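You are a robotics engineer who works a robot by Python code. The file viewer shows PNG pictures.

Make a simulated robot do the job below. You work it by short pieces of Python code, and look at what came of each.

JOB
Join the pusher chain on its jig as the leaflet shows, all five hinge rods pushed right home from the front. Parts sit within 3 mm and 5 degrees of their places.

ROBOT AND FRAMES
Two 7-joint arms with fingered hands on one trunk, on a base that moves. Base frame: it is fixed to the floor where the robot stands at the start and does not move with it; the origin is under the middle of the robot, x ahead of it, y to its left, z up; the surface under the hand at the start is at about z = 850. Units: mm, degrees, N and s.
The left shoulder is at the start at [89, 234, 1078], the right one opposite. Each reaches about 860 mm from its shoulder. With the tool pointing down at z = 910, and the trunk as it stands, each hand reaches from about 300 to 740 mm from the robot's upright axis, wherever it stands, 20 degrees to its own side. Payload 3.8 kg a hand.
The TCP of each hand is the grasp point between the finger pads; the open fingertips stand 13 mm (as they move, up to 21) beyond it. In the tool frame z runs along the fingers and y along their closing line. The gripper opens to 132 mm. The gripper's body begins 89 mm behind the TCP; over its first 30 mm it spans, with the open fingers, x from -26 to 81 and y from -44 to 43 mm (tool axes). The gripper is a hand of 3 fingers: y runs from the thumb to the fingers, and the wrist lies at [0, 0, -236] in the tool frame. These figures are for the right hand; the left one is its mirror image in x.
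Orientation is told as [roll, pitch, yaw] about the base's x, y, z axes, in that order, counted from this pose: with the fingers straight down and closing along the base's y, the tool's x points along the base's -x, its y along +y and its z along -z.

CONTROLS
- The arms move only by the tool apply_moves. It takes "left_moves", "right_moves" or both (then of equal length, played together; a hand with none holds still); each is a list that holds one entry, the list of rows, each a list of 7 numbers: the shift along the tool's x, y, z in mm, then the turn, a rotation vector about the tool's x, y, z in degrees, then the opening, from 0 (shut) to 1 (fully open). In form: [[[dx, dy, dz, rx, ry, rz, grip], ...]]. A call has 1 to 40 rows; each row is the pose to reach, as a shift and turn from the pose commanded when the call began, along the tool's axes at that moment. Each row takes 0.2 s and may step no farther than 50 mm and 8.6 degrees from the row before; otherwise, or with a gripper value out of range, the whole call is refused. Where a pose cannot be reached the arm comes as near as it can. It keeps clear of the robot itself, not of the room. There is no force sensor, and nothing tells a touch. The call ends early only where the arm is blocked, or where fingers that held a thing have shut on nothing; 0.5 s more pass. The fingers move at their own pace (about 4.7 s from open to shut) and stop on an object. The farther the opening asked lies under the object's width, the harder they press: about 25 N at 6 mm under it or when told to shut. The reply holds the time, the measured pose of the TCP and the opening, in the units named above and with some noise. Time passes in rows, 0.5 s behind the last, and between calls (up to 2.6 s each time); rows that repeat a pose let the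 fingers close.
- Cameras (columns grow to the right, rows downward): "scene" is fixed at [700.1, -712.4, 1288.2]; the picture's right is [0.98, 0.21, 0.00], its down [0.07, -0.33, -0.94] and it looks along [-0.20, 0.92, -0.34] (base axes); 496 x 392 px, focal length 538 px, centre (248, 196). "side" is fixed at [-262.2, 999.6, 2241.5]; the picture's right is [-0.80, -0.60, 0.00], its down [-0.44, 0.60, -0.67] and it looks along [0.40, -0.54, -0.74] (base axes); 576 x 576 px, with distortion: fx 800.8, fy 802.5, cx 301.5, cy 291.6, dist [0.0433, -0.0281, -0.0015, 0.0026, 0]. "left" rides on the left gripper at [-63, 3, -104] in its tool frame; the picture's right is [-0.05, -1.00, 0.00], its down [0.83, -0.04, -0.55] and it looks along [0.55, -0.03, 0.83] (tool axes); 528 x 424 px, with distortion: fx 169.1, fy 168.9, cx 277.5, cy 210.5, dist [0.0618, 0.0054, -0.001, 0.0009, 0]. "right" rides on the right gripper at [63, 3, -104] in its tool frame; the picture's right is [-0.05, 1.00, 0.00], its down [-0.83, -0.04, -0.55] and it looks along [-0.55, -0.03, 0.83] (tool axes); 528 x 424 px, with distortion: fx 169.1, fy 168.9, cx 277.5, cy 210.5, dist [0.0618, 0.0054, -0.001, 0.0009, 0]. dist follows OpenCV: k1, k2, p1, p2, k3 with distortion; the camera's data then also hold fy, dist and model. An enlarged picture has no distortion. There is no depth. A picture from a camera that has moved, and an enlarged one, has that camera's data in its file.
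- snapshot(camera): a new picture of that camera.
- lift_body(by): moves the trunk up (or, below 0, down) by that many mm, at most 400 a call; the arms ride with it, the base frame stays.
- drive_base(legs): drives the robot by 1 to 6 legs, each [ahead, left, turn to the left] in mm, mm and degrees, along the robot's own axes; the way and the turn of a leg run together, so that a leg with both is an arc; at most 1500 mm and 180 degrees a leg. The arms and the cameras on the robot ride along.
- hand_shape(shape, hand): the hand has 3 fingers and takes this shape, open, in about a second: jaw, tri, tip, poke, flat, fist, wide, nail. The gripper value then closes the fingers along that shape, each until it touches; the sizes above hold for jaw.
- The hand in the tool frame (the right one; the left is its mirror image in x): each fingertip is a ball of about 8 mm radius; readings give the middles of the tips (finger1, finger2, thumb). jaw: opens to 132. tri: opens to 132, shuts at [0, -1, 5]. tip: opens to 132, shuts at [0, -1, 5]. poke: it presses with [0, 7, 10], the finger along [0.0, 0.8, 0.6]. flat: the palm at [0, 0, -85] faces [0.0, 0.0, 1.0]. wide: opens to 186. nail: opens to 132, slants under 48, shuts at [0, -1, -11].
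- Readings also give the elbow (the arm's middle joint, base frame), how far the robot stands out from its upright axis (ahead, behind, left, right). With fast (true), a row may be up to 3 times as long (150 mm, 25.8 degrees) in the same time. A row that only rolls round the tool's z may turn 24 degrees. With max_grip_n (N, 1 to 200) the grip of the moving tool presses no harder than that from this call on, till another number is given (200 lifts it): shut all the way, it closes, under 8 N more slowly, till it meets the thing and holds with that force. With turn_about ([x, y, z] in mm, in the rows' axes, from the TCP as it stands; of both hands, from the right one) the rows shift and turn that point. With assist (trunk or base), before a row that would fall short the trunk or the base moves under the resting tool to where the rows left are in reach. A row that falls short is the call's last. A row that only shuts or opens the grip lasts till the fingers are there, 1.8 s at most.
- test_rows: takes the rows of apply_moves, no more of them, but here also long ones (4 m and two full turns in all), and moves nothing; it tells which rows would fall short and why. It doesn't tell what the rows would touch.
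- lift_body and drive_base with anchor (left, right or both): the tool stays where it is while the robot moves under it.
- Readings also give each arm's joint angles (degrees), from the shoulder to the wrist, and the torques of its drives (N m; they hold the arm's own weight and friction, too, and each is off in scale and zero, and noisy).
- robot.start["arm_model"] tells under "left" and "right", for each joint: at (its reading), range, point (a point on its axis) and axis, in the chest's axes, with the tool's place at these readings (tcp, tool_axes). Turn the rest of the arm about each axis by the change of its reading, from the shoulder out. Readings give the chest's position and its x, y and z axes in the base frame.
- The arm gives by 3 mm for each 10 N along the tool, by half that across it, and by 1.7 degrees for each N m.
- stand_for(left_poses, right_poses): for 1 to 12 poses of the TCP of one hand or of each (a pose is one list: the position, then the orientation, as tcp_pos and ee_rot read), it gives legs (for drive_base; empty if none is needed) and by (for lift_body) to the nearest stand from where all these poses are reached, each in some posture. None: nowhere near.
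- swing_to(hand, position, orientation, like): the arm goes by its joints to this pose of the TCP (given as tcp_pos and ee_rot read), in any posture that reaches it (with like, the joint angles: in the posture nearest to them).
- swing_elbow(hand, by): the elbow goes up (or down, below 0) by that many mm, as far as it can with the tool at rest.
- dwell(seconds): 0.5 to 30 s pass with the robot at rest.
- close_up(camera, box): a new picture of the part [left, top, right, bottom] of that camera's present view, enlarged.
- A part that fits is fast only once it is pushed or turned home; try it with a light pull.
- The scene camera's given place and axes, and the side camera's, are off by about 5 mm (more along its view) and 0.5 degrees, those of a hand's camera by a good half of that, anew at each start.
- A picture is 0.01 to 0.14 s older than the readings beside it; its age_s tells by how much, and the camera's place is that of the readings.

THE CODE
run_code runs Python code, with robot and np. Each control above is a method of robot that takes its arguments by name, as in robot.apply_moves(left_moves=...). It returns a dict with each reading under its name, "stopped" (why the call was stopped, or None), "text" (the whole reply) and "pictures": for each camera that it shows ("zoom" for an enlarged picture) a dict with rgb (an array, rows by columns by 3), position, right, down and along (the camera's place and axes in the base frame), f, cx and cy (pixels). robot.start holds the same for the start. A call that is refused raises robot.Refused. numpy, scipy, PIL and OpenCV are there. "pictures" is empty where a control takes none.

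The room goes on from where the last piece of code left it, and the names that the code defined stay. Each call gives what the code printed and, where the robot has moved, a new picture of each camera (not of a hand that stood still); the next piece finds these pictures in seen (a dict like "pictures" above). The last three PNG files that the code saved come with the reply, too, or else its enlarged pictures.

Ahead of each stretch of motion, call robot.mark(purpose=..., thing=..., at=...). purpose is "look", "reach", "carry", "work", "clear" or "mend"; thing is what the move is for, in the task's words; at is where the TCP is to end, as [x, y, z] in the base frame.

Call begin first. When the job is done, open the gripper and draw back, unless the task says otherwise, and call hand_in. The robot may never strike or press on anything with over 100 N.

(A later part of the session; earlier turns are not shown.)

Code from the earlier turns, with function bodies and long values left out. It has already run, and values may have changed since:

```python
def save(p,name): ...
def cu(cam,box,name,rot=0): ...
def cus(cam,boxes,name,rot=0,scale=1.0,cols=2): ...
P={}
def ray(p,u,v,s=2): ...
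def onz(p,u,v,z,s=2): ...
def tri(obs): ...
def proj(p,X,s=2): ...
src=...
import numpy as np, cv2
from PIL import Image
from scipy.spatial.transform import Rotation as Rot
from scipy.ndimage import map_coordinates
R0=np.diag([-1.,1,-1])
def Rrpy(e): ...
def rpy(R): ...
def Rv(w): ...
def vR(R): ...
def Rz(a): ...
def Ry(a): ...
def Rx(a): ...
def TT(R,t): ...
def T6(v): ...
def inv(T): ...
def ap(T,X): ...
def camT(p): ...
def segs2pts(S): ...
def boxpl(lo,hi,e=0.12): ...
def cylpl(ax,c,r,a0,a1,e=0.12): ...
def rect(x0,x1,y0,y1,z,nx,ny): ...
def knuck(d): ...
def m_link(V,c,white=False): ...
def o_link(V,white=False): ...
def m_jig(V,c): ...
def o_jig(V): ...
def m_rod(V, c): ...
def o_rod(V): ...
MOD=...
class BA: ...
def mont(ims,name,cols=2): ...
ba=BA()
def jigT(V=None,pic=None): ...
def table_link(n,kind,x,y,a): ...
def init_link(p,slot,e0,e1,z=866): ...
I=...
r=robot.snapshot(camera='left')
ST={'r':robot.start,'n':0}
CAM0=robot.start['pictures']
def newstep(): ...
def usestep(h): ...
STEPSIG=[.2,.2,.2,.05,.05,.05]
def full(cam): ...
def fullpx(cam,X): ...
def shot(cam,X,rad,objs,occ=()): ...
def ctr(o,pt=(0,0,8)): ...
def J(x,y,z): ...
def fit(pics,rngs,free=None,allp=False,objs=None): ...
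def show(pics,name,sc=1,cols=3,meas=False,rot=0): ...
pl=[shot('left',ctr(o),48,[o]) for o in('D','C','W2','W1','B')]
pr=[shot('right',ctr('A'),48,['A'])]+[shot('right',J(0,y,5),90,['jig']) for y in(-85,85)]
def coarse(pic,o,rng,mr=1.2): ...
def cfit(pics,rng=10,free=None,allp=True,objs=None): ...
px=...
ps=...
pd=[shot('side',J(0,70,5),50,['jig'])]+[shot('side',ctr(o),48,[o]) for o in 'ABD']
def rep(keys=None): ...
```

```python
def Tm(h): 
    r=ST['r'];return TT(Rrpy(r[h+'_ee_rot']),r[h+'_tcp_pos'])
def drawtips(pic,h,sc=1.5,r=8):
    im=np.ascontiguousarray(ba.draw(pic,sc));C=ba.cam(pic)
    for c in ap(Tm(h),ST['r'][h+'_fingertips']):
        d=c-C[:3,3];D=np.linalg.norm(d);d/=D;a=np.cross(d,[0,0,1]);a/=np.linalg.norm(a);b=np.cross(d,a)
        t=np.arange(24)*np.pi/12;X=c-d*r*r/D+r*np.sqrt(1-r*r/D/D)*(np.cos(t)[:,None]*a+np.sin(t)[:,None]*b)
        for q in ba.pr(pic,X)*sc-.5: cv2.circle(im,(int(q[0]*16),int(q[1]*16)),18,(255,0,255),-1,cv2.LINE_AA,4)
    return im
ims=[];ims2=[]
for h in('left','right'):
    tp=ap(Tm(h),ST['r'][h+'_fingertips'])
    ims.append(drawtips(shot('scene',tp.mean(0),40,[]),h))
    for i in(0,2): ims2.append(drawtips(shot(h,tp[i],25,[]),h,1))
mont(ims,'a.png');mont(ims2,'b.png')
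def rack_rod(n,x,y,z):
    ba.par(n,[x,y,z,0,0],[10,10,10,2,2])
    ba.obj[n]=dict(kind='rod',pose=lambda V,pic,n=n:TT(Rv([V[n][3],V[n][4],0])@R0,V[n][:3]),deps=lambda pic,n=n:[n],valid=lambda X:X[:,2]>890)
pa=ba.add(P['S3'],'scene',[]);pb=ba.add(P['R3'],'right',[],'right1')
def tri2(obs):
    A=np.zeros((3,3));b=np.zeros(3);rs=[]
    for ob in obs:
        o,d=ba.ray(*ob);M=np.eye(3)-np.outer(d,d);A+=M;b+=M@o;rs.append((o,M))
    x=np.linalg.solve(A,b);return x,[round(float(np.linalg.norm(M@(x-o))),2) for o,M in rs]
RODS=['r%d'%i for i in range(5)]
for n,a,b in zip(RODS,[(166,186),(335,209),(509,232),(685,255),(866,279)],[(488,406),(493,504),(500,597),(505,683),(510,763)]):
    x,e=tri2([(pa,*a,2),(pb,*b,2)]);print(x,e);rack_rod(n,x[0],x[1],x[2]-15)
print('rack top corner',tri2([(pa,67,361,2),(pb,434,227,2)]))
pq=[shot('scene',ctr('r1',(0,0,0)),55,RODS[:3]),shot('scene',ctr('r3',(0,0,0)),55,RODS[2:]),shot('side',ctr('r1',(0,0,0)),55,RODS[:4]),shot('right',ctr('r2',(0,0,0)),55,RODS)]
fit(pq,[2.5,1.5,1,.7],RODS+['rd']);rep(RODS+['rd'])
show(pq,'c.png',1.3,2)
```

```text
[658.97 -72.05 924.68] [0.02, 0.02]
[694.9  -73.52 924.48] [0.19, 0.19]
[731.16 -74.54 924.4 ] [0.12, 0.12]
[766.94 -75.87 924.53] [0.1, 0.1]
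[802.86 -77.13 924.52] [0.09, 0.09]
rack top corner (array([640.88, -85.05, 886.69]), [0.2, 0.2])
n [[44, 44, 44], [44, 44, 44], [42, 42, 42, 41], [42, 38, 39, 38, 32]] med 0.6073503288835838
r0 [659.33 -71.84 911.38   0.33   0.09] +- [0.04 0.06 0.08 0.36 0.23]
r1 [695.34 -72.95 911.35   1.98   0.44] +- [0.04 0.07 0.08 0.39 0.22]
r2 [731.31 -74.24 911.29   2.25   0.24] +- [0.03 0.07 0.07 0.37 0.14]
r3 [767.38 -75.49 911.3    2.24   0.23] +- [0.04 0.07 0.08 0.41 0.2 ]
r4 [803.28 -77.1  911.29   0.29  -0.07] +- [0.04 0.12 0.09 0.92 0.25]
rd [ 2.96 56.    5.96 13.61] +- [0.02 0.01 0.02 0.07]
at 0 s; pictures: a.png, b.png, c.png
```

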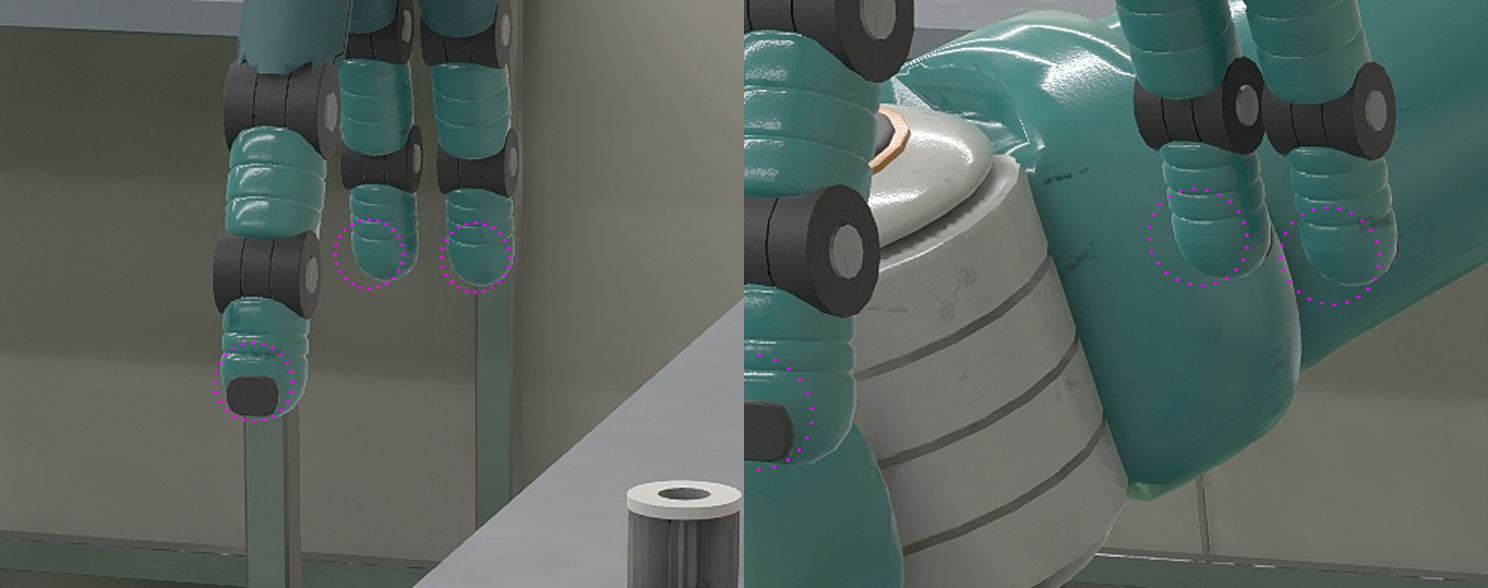

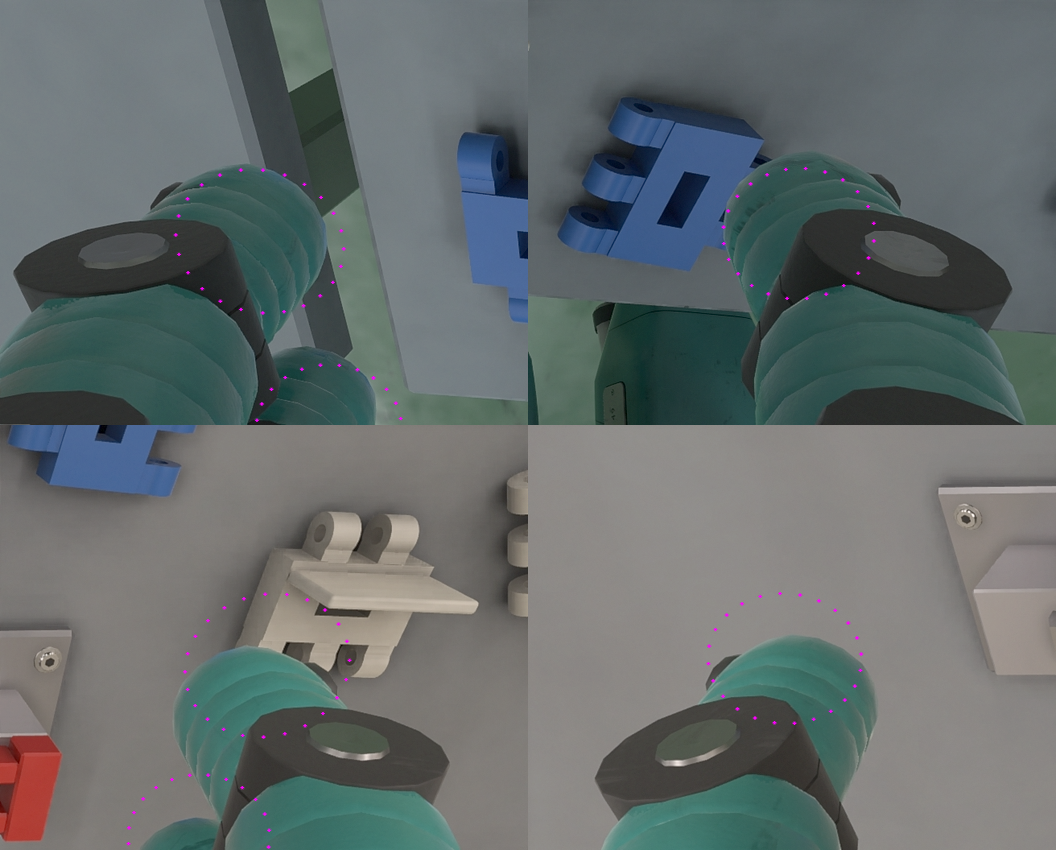

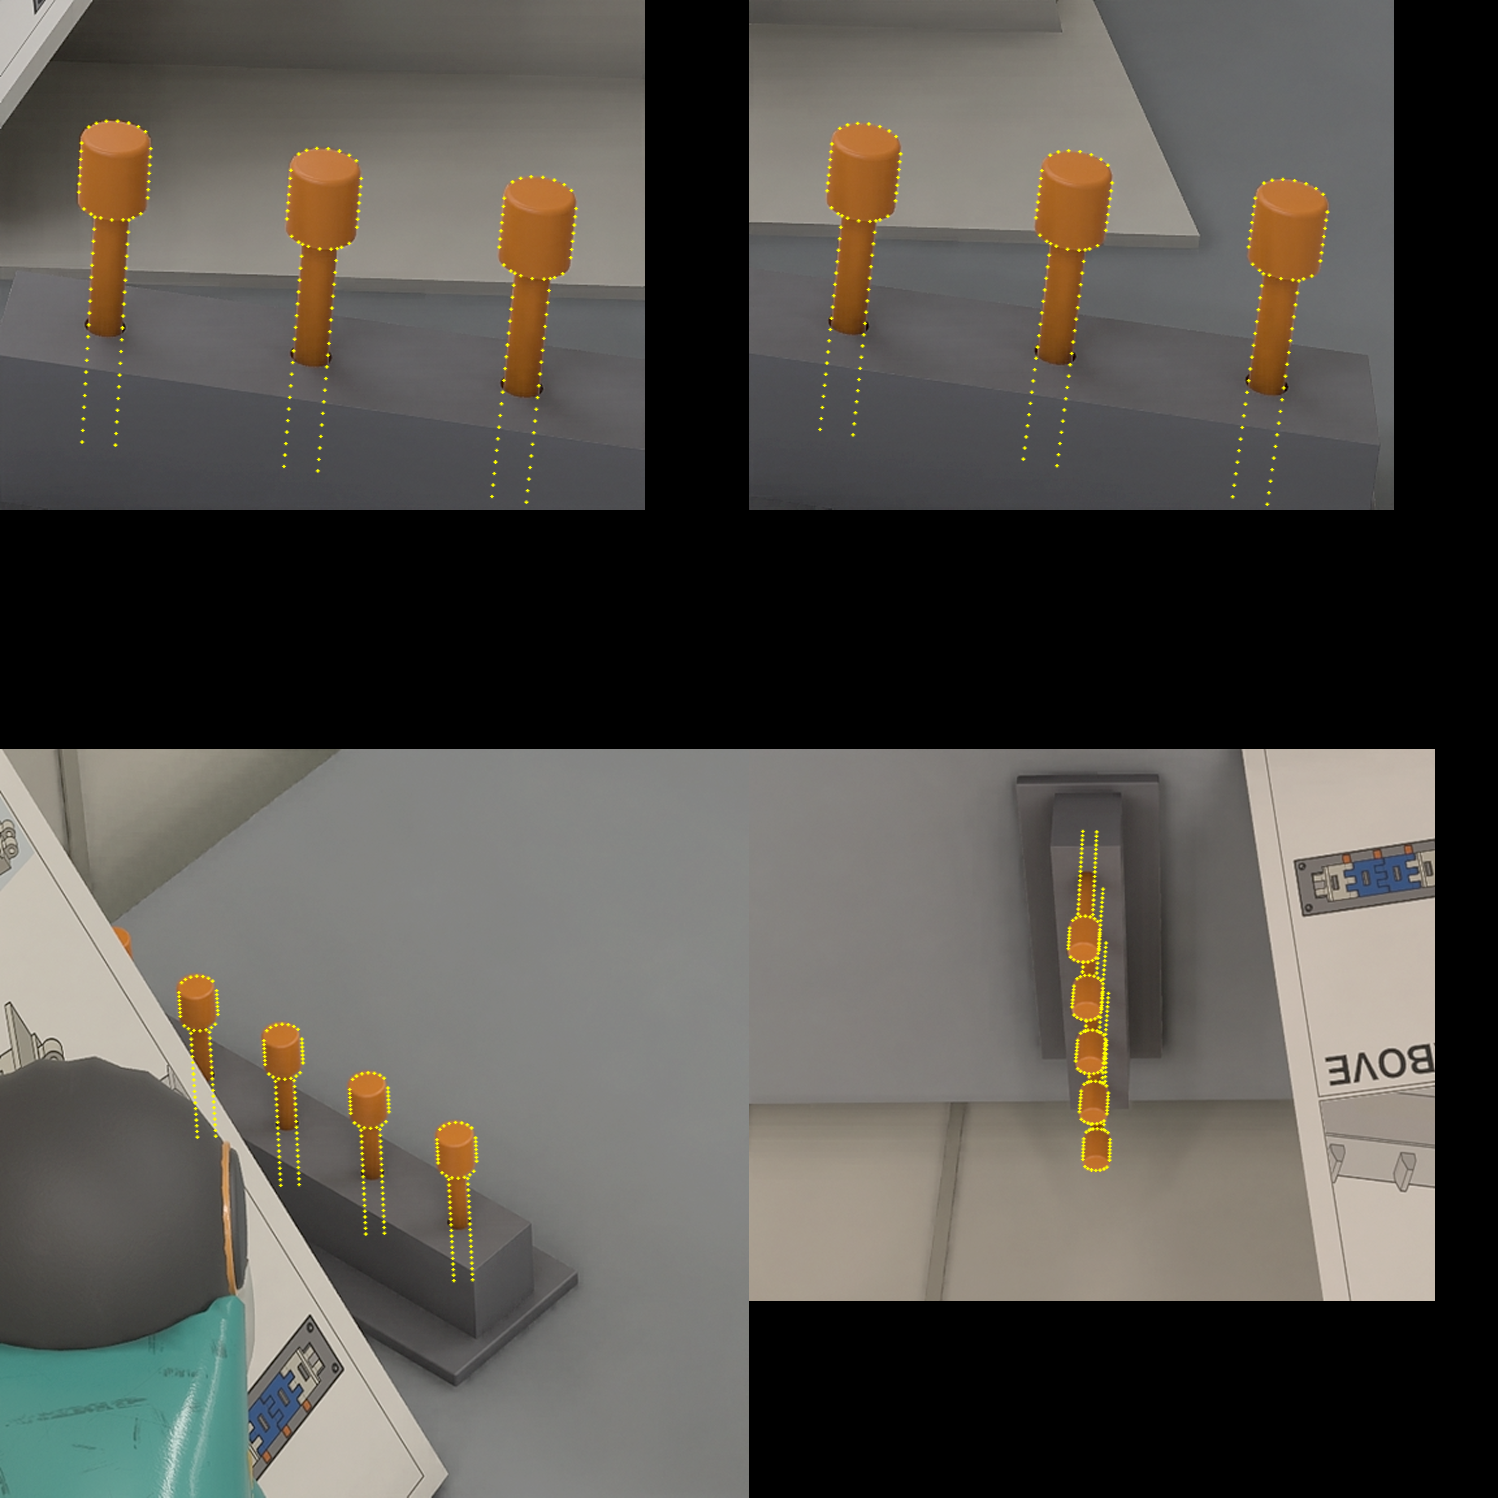

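```python
CMD={h:Tm(h) for h in('left','right')};GR={'left':1.0,'right':1.0}
for h in CMD: CMD[h][:3,:3]=Rrpy([0,0,0])
def pose(p,e): return TT(Rrpy(e),p)
def sh(T,d): 
    T=T.copy();T[:3,3]+=np.asarray(d,float);return T
def lerp(A,B,t): return TT(A[:3,:3]@Rv(vR(A[:3,:3].T@B[:3,:3])*t),A[:3,3]*(1-t)+B[:3,3]*t)
def dist(A,B,k): return max(np.linalg.norm(A[:3,3]-B[:3,3]),k*np.linalg.norm(vR(A[:3,:3].T@B[:3,:3])))
def path(T0,wps,v=40,w=8,blend=40,acc=12,nmin=1):
    k=v/w;W=[T0]+list(wps);D=[W[0]]
    for i in range(1,len(W)):
        if i<len(W)-1:
            l0=dist(W[i-1],W[i],k);l1=dist(W[i],W[i+1],k)
            a=lerp(W[i],W[i-1],min(.5,blend/max(l0,1e-6)));b=lerp(W[i],W[i+1],min(.5,blend/max(l1,1e-6)))
            s0=D[-1];D+=[lerp(s0,a,t) for t in np.linspace(0,1,21)[1:]]
            D+=[lerp(lerp(a,W[i],t),lerp(W[i],b,t),t) for t in np.linspace(0,1,21)[1:]]
        else:
            s0=D[-1];D+=[lerp(s0,W[i],t) for t in np.linspace(0,1,21)[1:]]
    s=np.r_[0,np.cumsum([dist(a,b,k)+1e-9 for a,b in zip(D[:-1],D[1:])])];L=s[-1];n=nmin
    while True:
        i=np.arange(n);st=np.minimum(v,acc*(np.minimum(i,n-1-i)+.6))
        if st.sum()>=L: break
        n+=1
    out=[]
    for x in np.cumsum(st)/st.sum()*L:
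        j=min(np.searchsorted(s,x),len(s)-1);out.append(lerp(D[j-1],D[j],np.clip((x-s[j-1])/(s[j]-s[j-1]),0,1)))
    out[-1]=W[-1].copy();return out
def torows(T0,Ts,gs):
    I=inv(T0);return [[float(x) for x in np.r_[(I@T)[:3,3],vR((I@T)[:3,:3]),np.clip(g,0,1)]] for T,g in zip(Ts,gs)]
LOG=[]
def status(h):
    r=ST['r'];E=inv(CMD[h])@Tm(h)
    print('t',r['time'],h,r[h+'_tcp_pos'],r[h+'_ee_rot'],'open',r[h+'_opening'],'err',Tm(h)[:3,3]-CMD[h][:3,3],vR(E[:3,:3]),'\n  q',r[h+'_joint angles'],'elb',r[h+'_elbow'],'chest',r['chest position'],'\n  tips',np.array(r[h+'_fingertips']).tolist(),'tq',r[h+'_joint torques'])
def run(h,Ts,gs=None,quiet=False,**kw):
    if gs is None: gs=[GR[h]]*len(Ts)
    for a in range(0,len(Ts),40):
        r=robot.apply_moves(**{h+'_moves':[torows(CMD[h],Ts[a:a+40],gs[a:a+40])]},**kw)
        ST['r']=r;LOG.append({k:v for k,v in r.items() if k!='pictures'});CMD[h]=Ts[a:a+40][-1].copy();GR[h]=gs[a:a+40][-1];newstep()
        if r['stopped'] or np.linalg.norm(Tm(h)[:3,3]-CMD[h][:3,3])>10:
            print(r['text']);raise RuntimeError('stopped: %s'%r['stopped'])
    if not quiet: status(h)
    return r
def go(h,wps,op=None,test=False,kw={},**pk):
    Ts=path(CMD[h],wps,**pk);n=len(Ts)
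    gs=[GR[h]]*n if op is None else list(GR[h]+(op/132-GR[h])*np.minimum(1,np.arange(1,n+1)/max(1,.8*n)))
    if test: print(n,'rows',robot.test_rows(**{h+'_moves':[torows(CMD[h],Ts[:40],gs[:40])]})['text']);return
    return run(h,Ts,gs,**kw)
def testseq(h,Ts): print(robot.test_rows(**{h+'_moves':[torows(CMD[h],Ts,[.5]*len(Ts))]})['text'])
def slotT(i): return jigT()@TT(np.eye(3),[0,(2.5-i)*50,0])
def graspT(T,sg=1,dy=2.5,z=15.5):
    return T@pose([0,dy,z],[0,0,90*sg])
seq=[]
for i,o in enumerate(['D','C','W2']):
    g=graspT(ba.pose(o));p=graspT(slotT(i));seq+=[sh(g,[0,0,70]),g,sh(g,[0,0,90]),lerp(sh(g,[0,0,90]),sh(p,[0,0,40]),.5),sh(p,[0,0,40]),p,sh(p,[0,0,60])]
testseq('left',seq)
seq=[]
for i,o,sg in [(3,'B',1),(4,'A',-1),(5,'W1',1)]:
    g=graspT(ba.pose(o),sg);p=graspT(slotT(i),sg);seq+=[sh(g,[0,0,70]),g,sh(g,[0,0,90]),pose((g[:3,3]+p[:3,3])/2+[0,0,70],[0,0,(rpy(g[:3,:3])[2]+rpy(p[:3,:3])[2])/2]),sh(p,[0,0,40]),p,sh(p,[0,0,60])]
testseq('right',seq)
```

```text
every row is in reach
left fingertips at the last pose, as now bent (base frame): [[371.0, -14.0, 972.0], [370.0, -38.0, 972.0], [519.0, -32.0, 973.0]]
right hand would fall short: row 15, 16, 17 (row 15: the arm would meet the other arm; short by 25.0 mm and 6.0 degrees; another posture of the arm reaches the last pose; with assist the robot looks for a place from which the rows are in reach)
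right fingertips at the last pose, as now bent (base frame): [[365.0, -187.0, 972.0], [366.0, -163.0, 972.0], [515.0, -181.0, 973.0]]
at 0 s; pictures: scene, side
```

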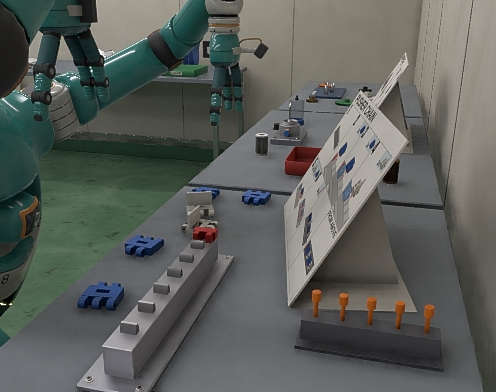

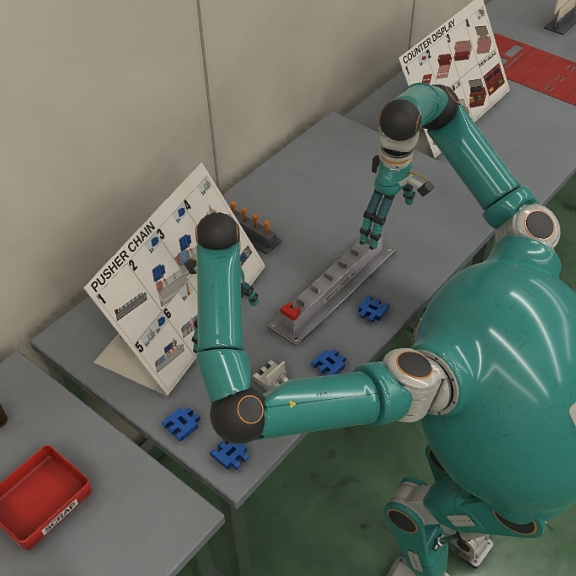

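```python
def mark(p,t,T): robot.mark(purpose=p,thing=t,at=[round(float(x),1) for x in T[:3,3]])
g=graspT(ba.pose('D'))
mark('reach','blue chain link',g)
go('left',[sh(g,[0,0,90]),sh(g,[0,0,35])],op=76)
print('cam in tool',(inv(Tm('left'))@camT(full('left')))[:3,3],(inv(ba.tcp['left1'])@camT(CAM0['left']))[:3,3])
print(vR((inv(Tm('left'))@camT(full('left')))[:3,:3]),vR((inv(ba.tcp['left1'])@camT(CAM0['left']))[:3,:3]))
print(ST['r']['text'])
```

```text
t 3.4 left [471.9, 441.6, 901.8] [-0.1, 0.3, 82.4] open 75.7 err [0.5  0.59 0.47] [0.1  0.3  0.13] 
  q [96.8, 102.1, -67.2, 100.9, -76.7, 87.4, 15.9] elb [187.6, 535.2, 1145.1] chest [43.2, -0.9, 1068.4] 
  tips [[-11.9, 46.2, 5.3], [12.6, 46.4, 5.4], [0.1, -46.8, 4.6]] tq [8.09, 9.89, 4.69, -0.81, -0.05, -0.07, -0.04]
cam in tool [ -63.03    4.97 -104.74] [ -62.2     4.52 -104.91]
[-25.87  27.21 -89.96] [-25.86  27.33 -90.11]
time: 3.4
left_tcp_pos: [471.9, 441.6, 901.8]
left_ee_rot: [-0.1, 0.3, 82.4]
left_opening: 75.7
left_shape: jaw
left_fingertips: [[-11.9, 46.2, 5.3], [12.6, 46.4, 5.4], [0.1, -46.8, 4.6]]
left_joint angles: [96.8, 102.1, -67.2, 100.9, -76.7, 87.4, 15.9]
left_joint torques: [8.09, 9.89, 4.69, -0.81, -0.05, -0.07, -0.04]
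left_elbow: [187.6, 535.2, 1145.1]
right_tcp_pos: [301.3, -34.8, 1155.4]
right_ee_rot: [-0.1, 0.0, 0.0]
right_opening: 132.1
right_shape: jaw
right_fingertips: [[12.3, 74.7, 4.5], [-12.1, 73.9, 6.5], [0.7, -75.0, 4.3]]
right_joint angles: [141.5, 45.7, -47.5, 105.0, 130.5, -115.2, 17.8]
right_joint torques: [16.46, 3.39, 6.53, -1.68, 0.16, 0.04, 0.02]
right_elbow: [359.5, -288.8, 1249.3]
left joints allow a turn about the tool's z of: [180.0, -150.0]
trunk travel left (down, up): [-369.0, 112.0]
robot x, y, heading: [-2.1, -0.5, -0.1]
stands out: [547.0, 280.0, 606.0, 356.0]
chest position: [43.2, -0.9, 1068.4]
chest axes: [[0.8883, 0.0, -0.4592], [0.0, 1.0, 0.0], [0.4592, 0.0, 0.8883]]
at 3 s; pictures: scene, left, side
```

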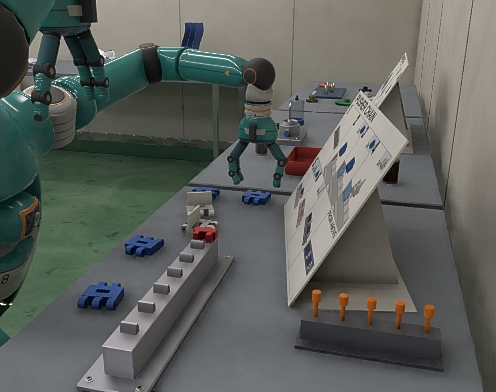

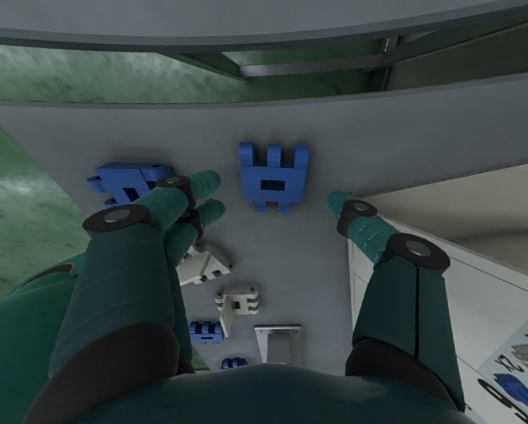

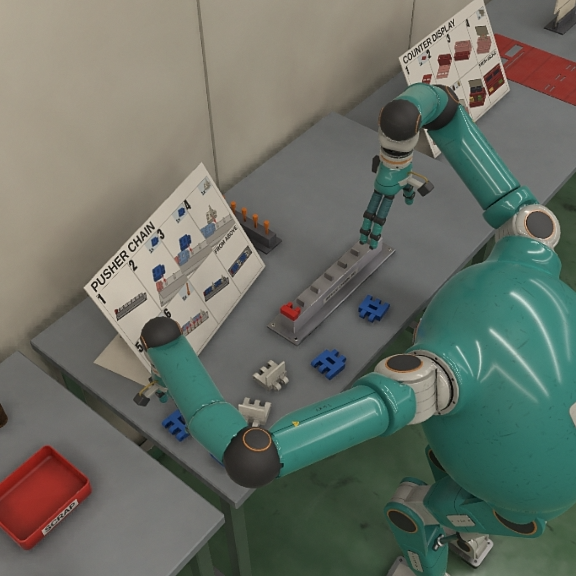

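```python
CIT={h:[inv(ba.tcp[h+'1'])@camT(CAM0[h])] for h in('left','right')}
def meanT(L): return TT(Rot.from_matrix([T[:3,:3] for T in L]).mean().as_matrix(),np.mean([T[:3,3] for T in L],0))
def samp(h):
    T=inv(Tm(h))@camT(full(h))
    if np.abs(T-CIT[h][-1]).max()>.08: CIT[h].append(T)
def Tc(h): return camT(full(h))@inv(meanT(CIT[h]))
samp('left')
p2=[shot('left',ctr('D'),48,['D']),shot('left',ctr('W1'),48,['W1']),shot('left',ctr('B'),48,['B'])]
cfit(p2,6)
rep(['c_left','c_right','ld','tz','jig','D','left1','left2'])
show(p2,'a.png')
cus('side',[[160,285,230,355],[195,235,265,305]],'b.png',0,1.3)
mont([drawtips(shot('scene',Tm('left')[:3,3],70,['D']),'left',2)],'c.png')
```

```text
[[(array([-3.2, -2.2]), 146)], [(array([-3.8, -1.3]), 149)], [(array([-4.3, -1.5]), 156)]]
n [[147], [148], [152]] med 0.2417177165931681
c_left [ 2.56 -0.11  2.37 -0.18 -0.13 -0.12] +- [0.34 0.72 1.   0.04 0.07 0.1 ]
c_right [ 2.77 -3.74 -2.65  0.08  0.2  -0.15] +- [0.65 1.01 1.13 0.06 0.08 0.1 ]
ld [27.68 16.35 16.17 10.93  4.92  7.99 25.   17.16  5.28  5.94 16.49  3.33] +- [0.03 0.02 0.05 0.02 0.02 0.03 0.03 0.03 0.02 0.02 0.03 0.04]
tz [850.97] +- [1.22]
jig [441.26 -55.94 900.5   -2.  ] +- [0.93 0.6  1.21 0.11]
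D [467.91 438.5   -7.35] +- [0.26 0.29 0.12]
left1 [-0.02  0.01 -0.06 -0.   -0.02  0.06] +- [0.2  0.2  0.18 0.04 0.04 0.04]
left2 [ 0.03 -0.03  0.08 -0.    0.03 -0.06] +- [0.2  0.2  0.18 0.04 0.04 0.04]
at 3 s; pictures: a.png, b.png, c.png
```

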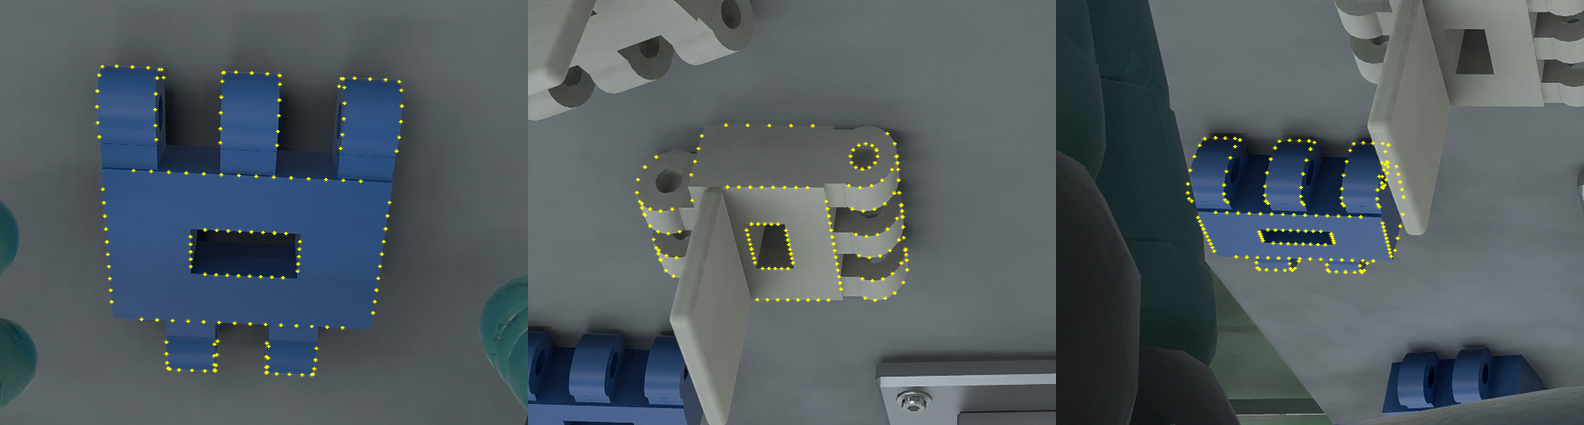

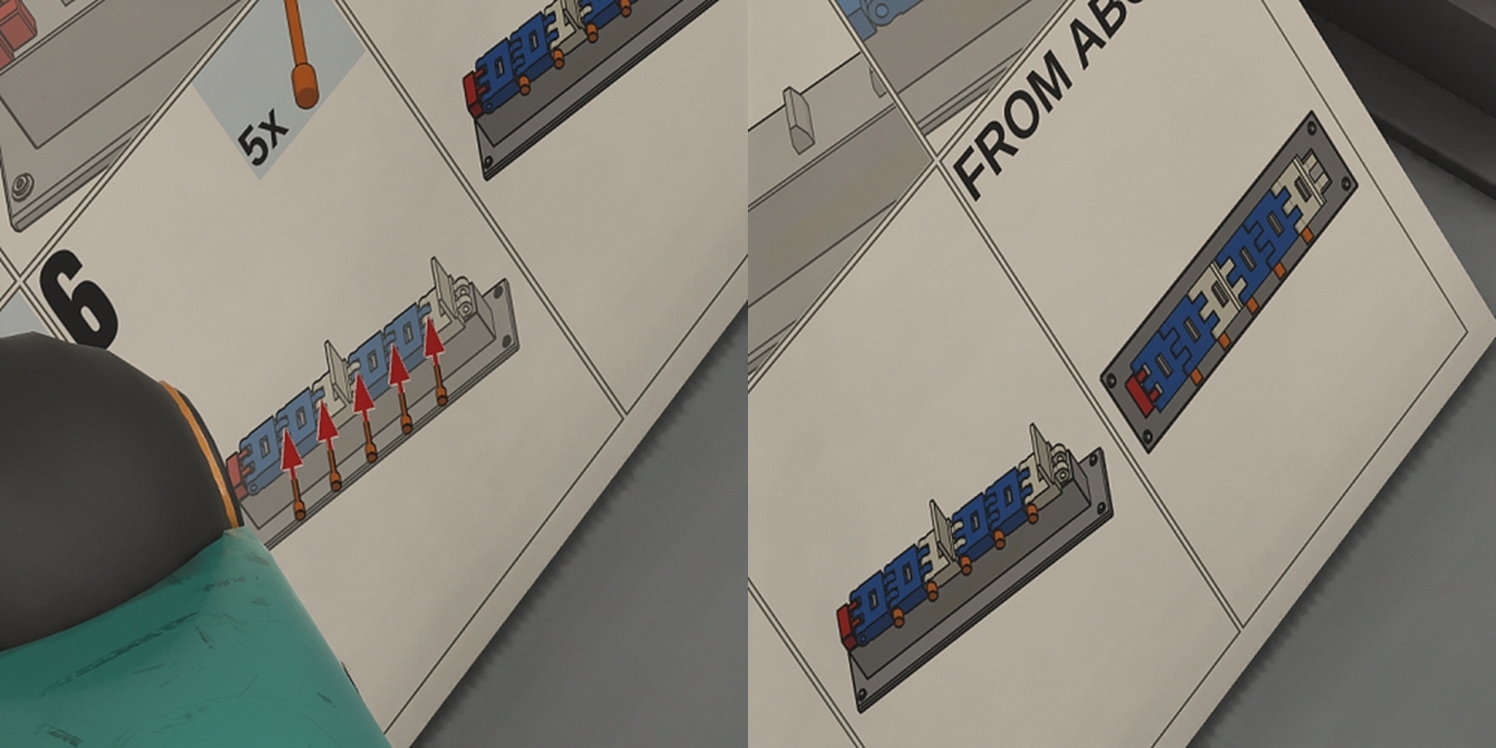

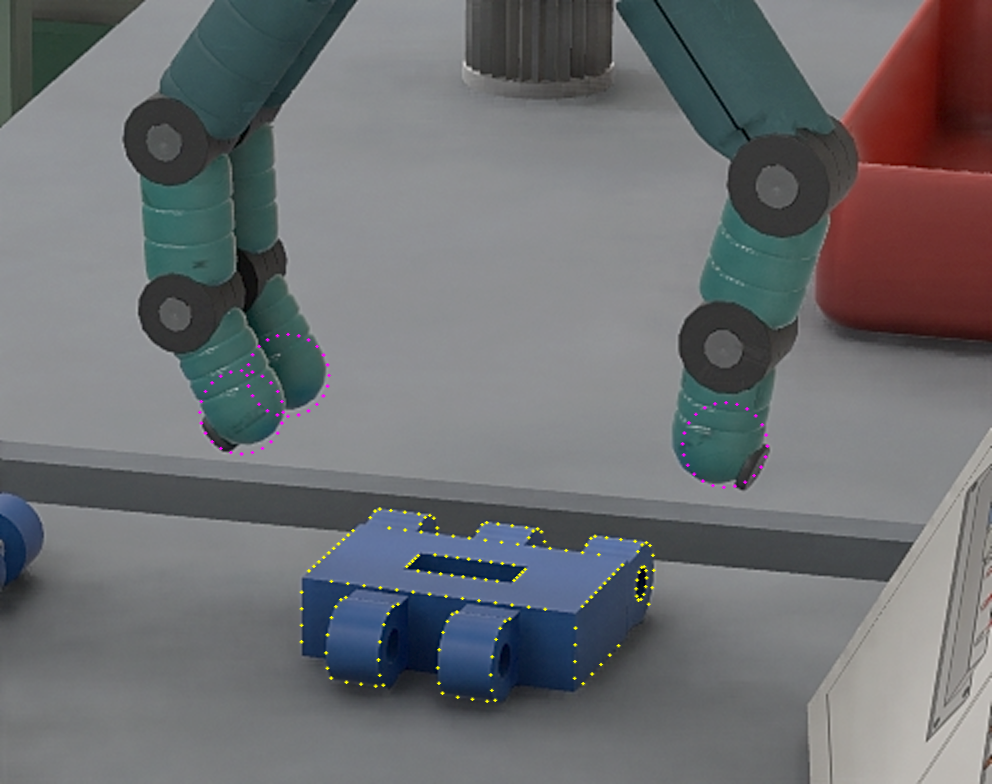

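```python
ba.pri['tz']=(np.array([850.]),np.array([.2]));ba.solve();rep(['c_left','c_right','tz','jig','D'])
def grip(h,op,n=1,**kw): return run(h,[CMD[h]]*n,[op/132]*n,**kw)
def bias(h): return Tc(h)[:3,3]-CMD[h][:3,3]
g=sh(graspT(ba.pose('D'),z=15),-bias('left'))
mark('reach','blue chain link',g)
go('left',[g],v=20,acc=8)
grip('left',47,2)
samp('left')
def held(n,kind,h,Tw,sig=[3,3,3,3,3,3]):
    # pose relative to the hand's camera
    k=usestep(h);HC[k]=camT(full(h))
    def camw(V,k): return ba.dT(dict(step=k),V)@HC[k]@T6(V['c_'+h])
    T0=inv(camw(ba.V,k))@Tw;ba.par(n,[0]*6,sig)
    ba.obj[n]=dict(kind=kind,pose=lambda V,pic:camw(V,k)@T0@T6(V[n]),deps=lambda pic:[n,k,'c_'+h])
HC={}
held('hD0','link','left',ba.pose('D'))
pp=[shot('left',ctr('hD0'),48,['hD0']),shot('scene',ctr('hD0'),48,['hD0'])]
fit(pp,[2,1,.6],['hD0']);rep(['hD0'])
show(pp,'a.png',1.5)
```

```text
c_left [ 2.58 -0.62  3.09 -0.18 -0.13 -0.12] +- [0.34 0.3  0.4  0.04 0.07 0.1 ]
c_right [ 2.67 -4.22 -1.96  0.08  0.2  -0.15] +- [0.63 0.8  0.72 0.06 0.08 0.1 ]
tz [850.03] +- [0.2]
jig [441.28 -56.05 899.57  -2.  ] +- [0.93 0.58 0.21 0.11]
D [467.93 438.5   -7.35] +- [0.26 0.29 0.12]
t 4.7 left [469.2, 439.3, 865.2] [0.0, 0.3, 82.9] open 75.6 err [ 1.15 -0.59  0.53] [ 0.    0.3  -0.25] 
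  q [97.6, 102.0, -73.9, 102.8, -77.9, 81.4, 17.1] elb [191.1, 534.8, 1139.5] chest [43.3, -0.9, 1068.2] 
  tips [[-11.9, 46.2, 5.3], [12.6, 46.4, 5.4], [0.1, -46.8, 4.6]] tq [7.81, 10.26, 4.71, -0.78, -0.05, -0.06, -0.04]
t 6.2 left [469.1, 439.5, 865.2] [0.0, 0.3, 82.9] open 50.4 err [ 1.05 -0.39  0.53] [ 0.    0.3  -0.25] 
  q [97.6, 102.0, -73.9, 102.8, -77.9, 81.4, 17.1] elb [191.1, 534.8, 1139.5] chest [43.2, -1.0, 1068.2] 
  tips [[-12.3, 32.8, 5.0], [12.0, 33.4, 5.1], [-0.3, -33.1, 4.2]] tq [8.29, 9.34, 4.77, -1.02, 0.01, -0.02, -0.05]
n [[63], [127]] med 0.29357027600836433
hD0 [ 0.25 -1.02  0.95  0.44 -0.64  0.06] +- [0.06 0.04 0.03 0.1  0.15 0.09]
at 6 s; pictures: scene, left, side, a.png
```

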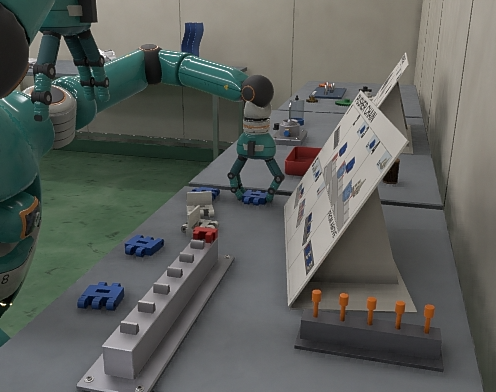

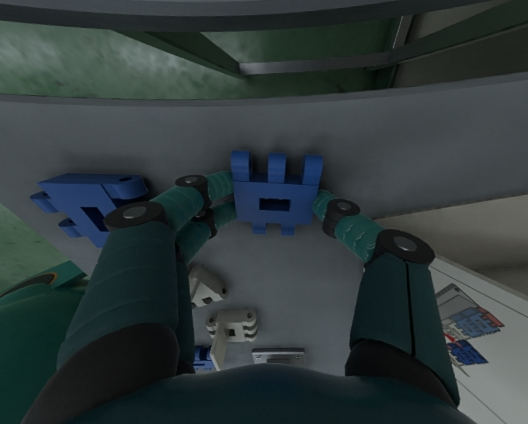

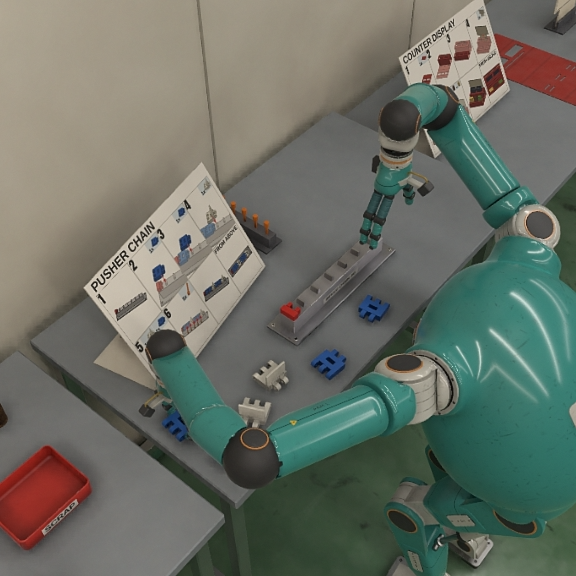

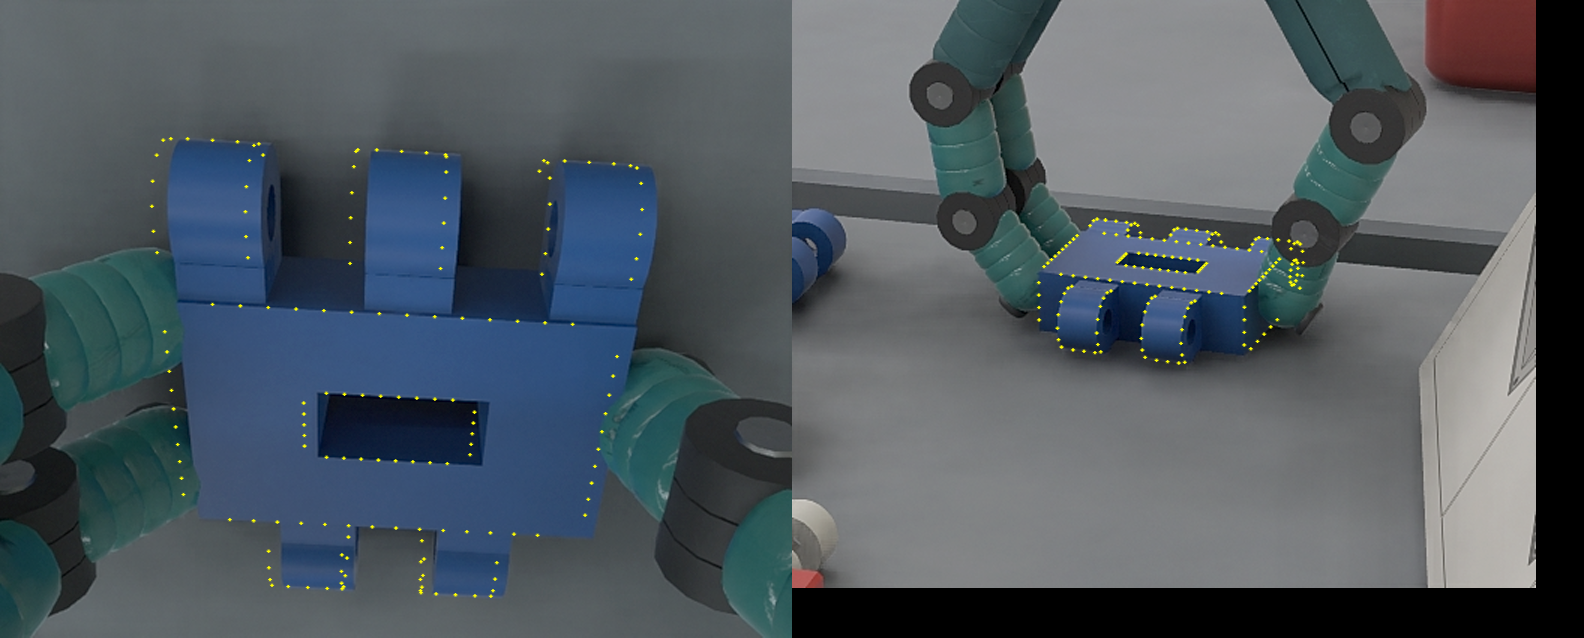

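```python
k=ST['steps']['left'];ba.pri[k]=(np.zeros(6),np.array([1,1,1,.3,.3,.3]))
for p in pp: ba.blocks.pop((p['id'],'hD0'),None)
p3=[shot('left',ctr('W1'),48,['W1'])]
cfit(p3,5,[k]);rep([k])
pp=[shot('left',ctr('hD0'),48,['hD0']),shot('scene',ctr('hD0'),48,['hD0'])]
cfit(pp[1:],5,['hD0'],allp=False);rep(['hD0'])
cfit(pp[:1],5,['hD0'],allp=False);rep(['hD0'])
cfit(pp+p3,5,['hD0',k],allp=False);rep(['hD0',k])
for T in CIT['left']: print(T[:3,3],vR(T[:3,:3]))
show(pp+p3,'a.png',1)
```

```text
[[(array([2. , 1.1]), 147)]]
n [[148]] med 0.23450216706256044
left4 [-0.87  2.08  0.6  -0.01  0.02 -0.02] +- [0.31 0.3  0.31 0.07 0.07 0.08]
[[(array([1.5, 0. ]), 129)]]
n [[129]] med 0.33073386801053234
hD0 [ 1.3   0.92  0.46  0.43 -0.59  0.11] +- [0.72 2.06 0.79 0.14 0.19 0.13]
[[(array([0.6, 1.9]), 126)]]
n [[126]] med 0.21181424406341695
hD0 [ 2.   -1.01  0.95  0.46 -0.58  0.1 ] +- [0.06 0.08 0.11 0.16 0.23 0.06]
[[(array([0., 0.]), 126)], [(array([ 0. , -0.4]), 129)], [(array([0., 0.]), 148)]]
n [[126], [129], [148]] med 0.2400486088243114
hD0 [ 2.   -1.01  0.97  0.4  -0.6   0.1 ] +- [0.04 0.07 0.1  0.1  0.14 0.05]
left4 [-1.04  2.17  0.43  0.01 -0.   -0.05] +- [0.19 0.09 0.12 0.06 0.04 0.03]
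[ -62.2     4.52 -104.91] [-25.86  27.33 -90.11]
[ -63.03    4.97 -104.74] [-25.87  27.21 -89.96]
[ -61.38    2.78 -105.32] [-25.88  27.23 -89.91]
at 6 s; pictures: a.png
```

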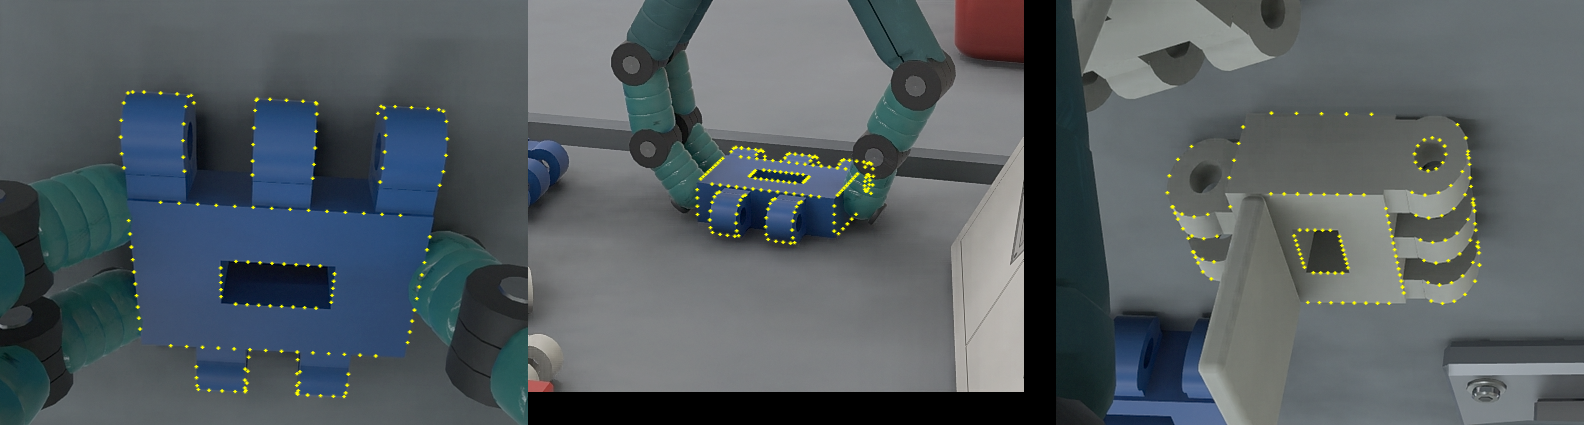

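```python
STEPSIG=[.7,.7,.7,.12,.12,.12]
for k in ba.V:
    if k[:4] in('left','righ'): ba.pri[k]=(np.zeros(6),np.array(STEPSIG))
CMDS={}
_us=usestep
def usestep(h):
    k=ST['steps'][h]
    if k not in ba.V: ba.par(k,[0]*6,STEPSIG)
    if k not in CMDS: CMDS[k]=CMD[h].copy();HC[k]=camT(full(h));samp(h)
    return k
usestep('left')
def camtrue(k): return ba.dT(dict(step=k),ba.V)@HC[k]@T6(ba.V['c_'+k.rstrip('0123456789')])
INH={'left':inv(CMD['left'])@ba.pose('hD0')}
def tgt(h,T): return T@inv(INH[h])
def rel(o,T):
    E=inv(T)@ba.pose(o);return np.r_[E[:3,3],vR(E[:3,:3])]
t=tgt('left',slotT(0))
mark('carry','blue chain link',t)
go('left',[sh(CMD['left'],[0,0,90]),sh(t,[0,0,55]),sh(t,[0,0,23])])
PL=[]
def measure_link(h,n,kind,i,extra=(),rng=4):
    held(n,kind,h,CMD[h]@INH[h]);k=ST['steps'][h]
    a=shot(h,ctr(n),48,[n],['jig']+PL)
    y=(2.5-i)*50
    b=shot(h,J(0,max(y-70,-115),0),60,['jig'],[n]+PL)
    c=shot('scene',ctr(n,(0,0,0)),48,[n,'jig'],PL)
    ex=[shot(h,ctr(o),48,[o],[n]+[q for q in PL if q!=o]) for o in extra]
    cfit([b]+ex,rng,[k],allp=False)
    cfit([a],rng,[n],allp=False)
    fit([a,b,c]+ex,[1,.6],[n,k]);rep([n,k])
    INH[h]=inv(CMD[h])@ba.pose(n)
    print('rel to slot',rel(n,slotT(i)))
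    show([a,b,c]+ex,'a.png',1);return [a,b,c]+ex
pp=measure_link('left','hD1','link',0,['A'])
```

```text
time: 7.8
left_tcp_pos: [461.4, 344.8, 958.9]
left_ee_rot: [0.3, 0.0, 83.9]
left_opening: 43.6
left_shape: jaw
left_fingertips: [[-12.1, 29.7, 5.3], [12.1, 29.6, 5.0], [0.4, -31.0, 3.4]]
left_joint angles: [110.8, 95.7, -67.6, 109.4, -73.2, 96.6, 35.4]
left_joint torques: [9.57, 5.1, 4.65, -1.2, 0.09, 0.07, -0.02]
left_elbow: [224.4, 517.1, 1155.6]
right_tcp_pos: [303.4, -34.0, 1156.3]
right_ee_rot: [-0.1, 0.1, 0.0]
right_opening: 132.1
right_shape: jaw
right_fingertips: [[12.3, 74.7, 4.5], [-12.1, 73.9, 6.5], [0.7, -75.0, 4.3]]
right_joint angles: [141.6, 45.7, -47.5, 104.9, 130.6, -115.3, 17.8]
right_joint torques: [17.05, 2.78, 7.31, -1.61, 0.29, 0.02, 0.05]
right_elbow: [359.9, -288.2, 1248.4]
left joints allow a turn about the tool's z of: [210.0, -130.0]
trunk travel left (down, up): [-369.0, 113.0]
robot x, y, heading: [-2.1, -0.5, -0.1]
stands out: [531.0, 280.0, 591.0, 356.0]
chest position: [43.1, -0.8, 1067.3]
chest axes: [[0.8876, 0.0002, -0.4605], [0.0, 1.0, 0.0004], [0.4605, -0.0004, 0.8876]]
stopped in row 6 (left hand): the held thing left the tool; the commanded pose is now the measured one
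Traceback (most recent call last):
  File "code18", line 20, in <module>
    go('left',[sh(CMD['left'],[0,0,90]),sh(t,[0,0,55]),sh(t,[0,0,23])])
    ~~^^^^^^^^^^^^^^^^^^^^^^^^^^^^^^^^^^^^^^^^^^^^^^^^^^^^^^^^^^^^^^^^^
  File "code13", line 47, in go
    return run(h,Ts,gs,**kw)
  File "code13", line 40, in run
    print(r['text']);raise RuntimeError('stopped: %s'%r['stopped'])
                     ^^^^^^^^^^^^^^^^^^^^^^^^^^^^^^^^^^^^^^^^^^^^^^
RuntimeError: stopped: stopped in row 6 (left hand): the held thing left the tool; the commanded pose is now the measured one
at 8 s; pictures: scene, left, side
```

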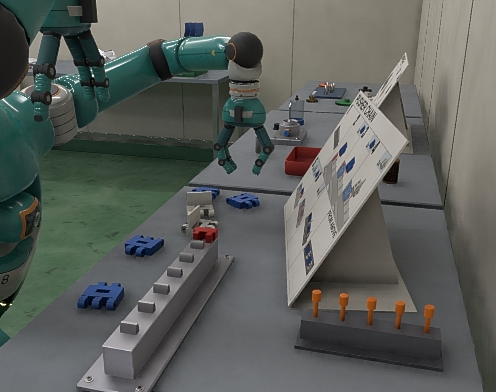

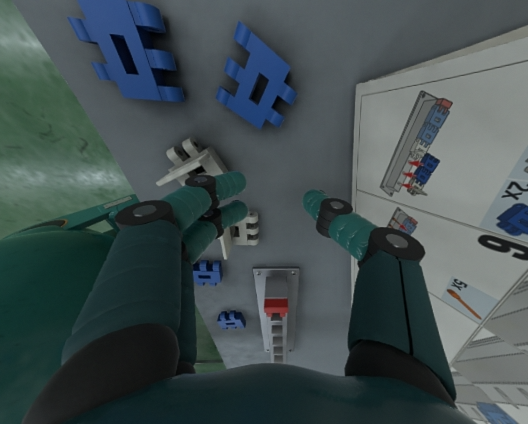

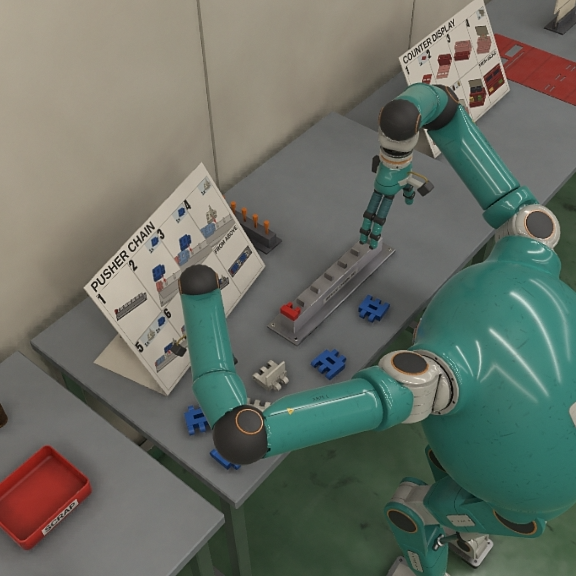

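```python
CMD['left']=Tm('left')
a=shot('left',[445,410,858],55,[]);b=shot('scene',[445,410,858],48,[]);c=shot('side',[445,410,858],48,[])
mont([ba.draw(a,2)],'a.png');mont([ba.draw(b,1.5),ba.draw(c,1.2)],'b.png')
mont([drawtips(shot('scene',Tm('left')[:3,3]+[0,0,20],70,[]),'left',1.6),cv2.resize(ba.pics[pp[1]['id']]['rgb'][100:300,120:380],None,fx=3.1,fy=3.1,interpolation=cv2.INTER_CUBIC)],'c.png')
for l in LOG: print(l['time'],l['text'].split('\n')[-1],l['left_opening'])
print(LOG[-2]['text'])
```

```text
3.4 chest axes: [[0.8883, 0.0, -0.4592], [0.0, 1.0, 0.0], [0.4592, 0.0, 0.8883]] 75.7
4.7 chest axes: [[0.8882, 0.0, -0.4595], [0.0, 1.0, -0.0001], [0.4595, 0.0001, 0.8882]] 75.6
6.2 chest axes: [[0.8882, 0.0, -0.4595], [0.0, 1.0, 0.0], [0.4595, 0.0, 0.8882]] 50.4
7.8 stopped in row 6 (left hand): the held thing left the tool; the commanded pose is now the measured one 43.6
time: 6.2
left_tcp_pos: [469.1, 439.5, 865.2]
left_ee_rot: [0.0, 0.3, 82.9]
left_opening: 50.4
left_shape: jaw
left_fingertips: [[-12.3, 32.8, 5.0], [12.0, 33.4, 5.1], [-0.3, -33.1, 4.2]]
left_joint angles: [97.6, 102.0, -73.9, 102.8, -77.9, 81.4, 17.1]
left_joint torques: [8.29, 9.34, 4.77, -1.02, 0.01, -0.02, -0.05]
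left_elbow: [191.1, 534.8, 1139.5]
right_tcp_pos: [301.3, -34.8, 1155.4]
right_ee_rot: [-0.1, 0.0, 0.0]
right_opening: 132.1
right_shape: jaw
right_fingertips: [[12.3, 74.7, 4.5], [-12.1, 73.9, 6.5], [0.7, -75.0, 4.3]]
right_joint angles: [141.5, 45.7, -47.5, 104.9, 130.5, -115.2, 17.8]
right_joint torques: [15.87, 3.34, 6.79, -2.34, 0.15, 0.1, 0.07]
right_elbow: [359.9, -288.2, 1248.4]
left joints allow a turn about the tool's z of: [190.0, -150.0]
trunk travel left (down, up): [-369.0, 112.0]
robot x, y, heading: [-2.1, -0.5, -0.1]
stands out: [541.0, 280.0, 608.0, 356.0]
chest position: [43.2, -1.0, 1068.2]
chest axes: [[0.8882, 0.0, -0.4595], [0.0, 1.0, 0.0], [0.4595, 0.0, 0.8882]]
at 8 s; pictures: a.png, b.png, c.png
```

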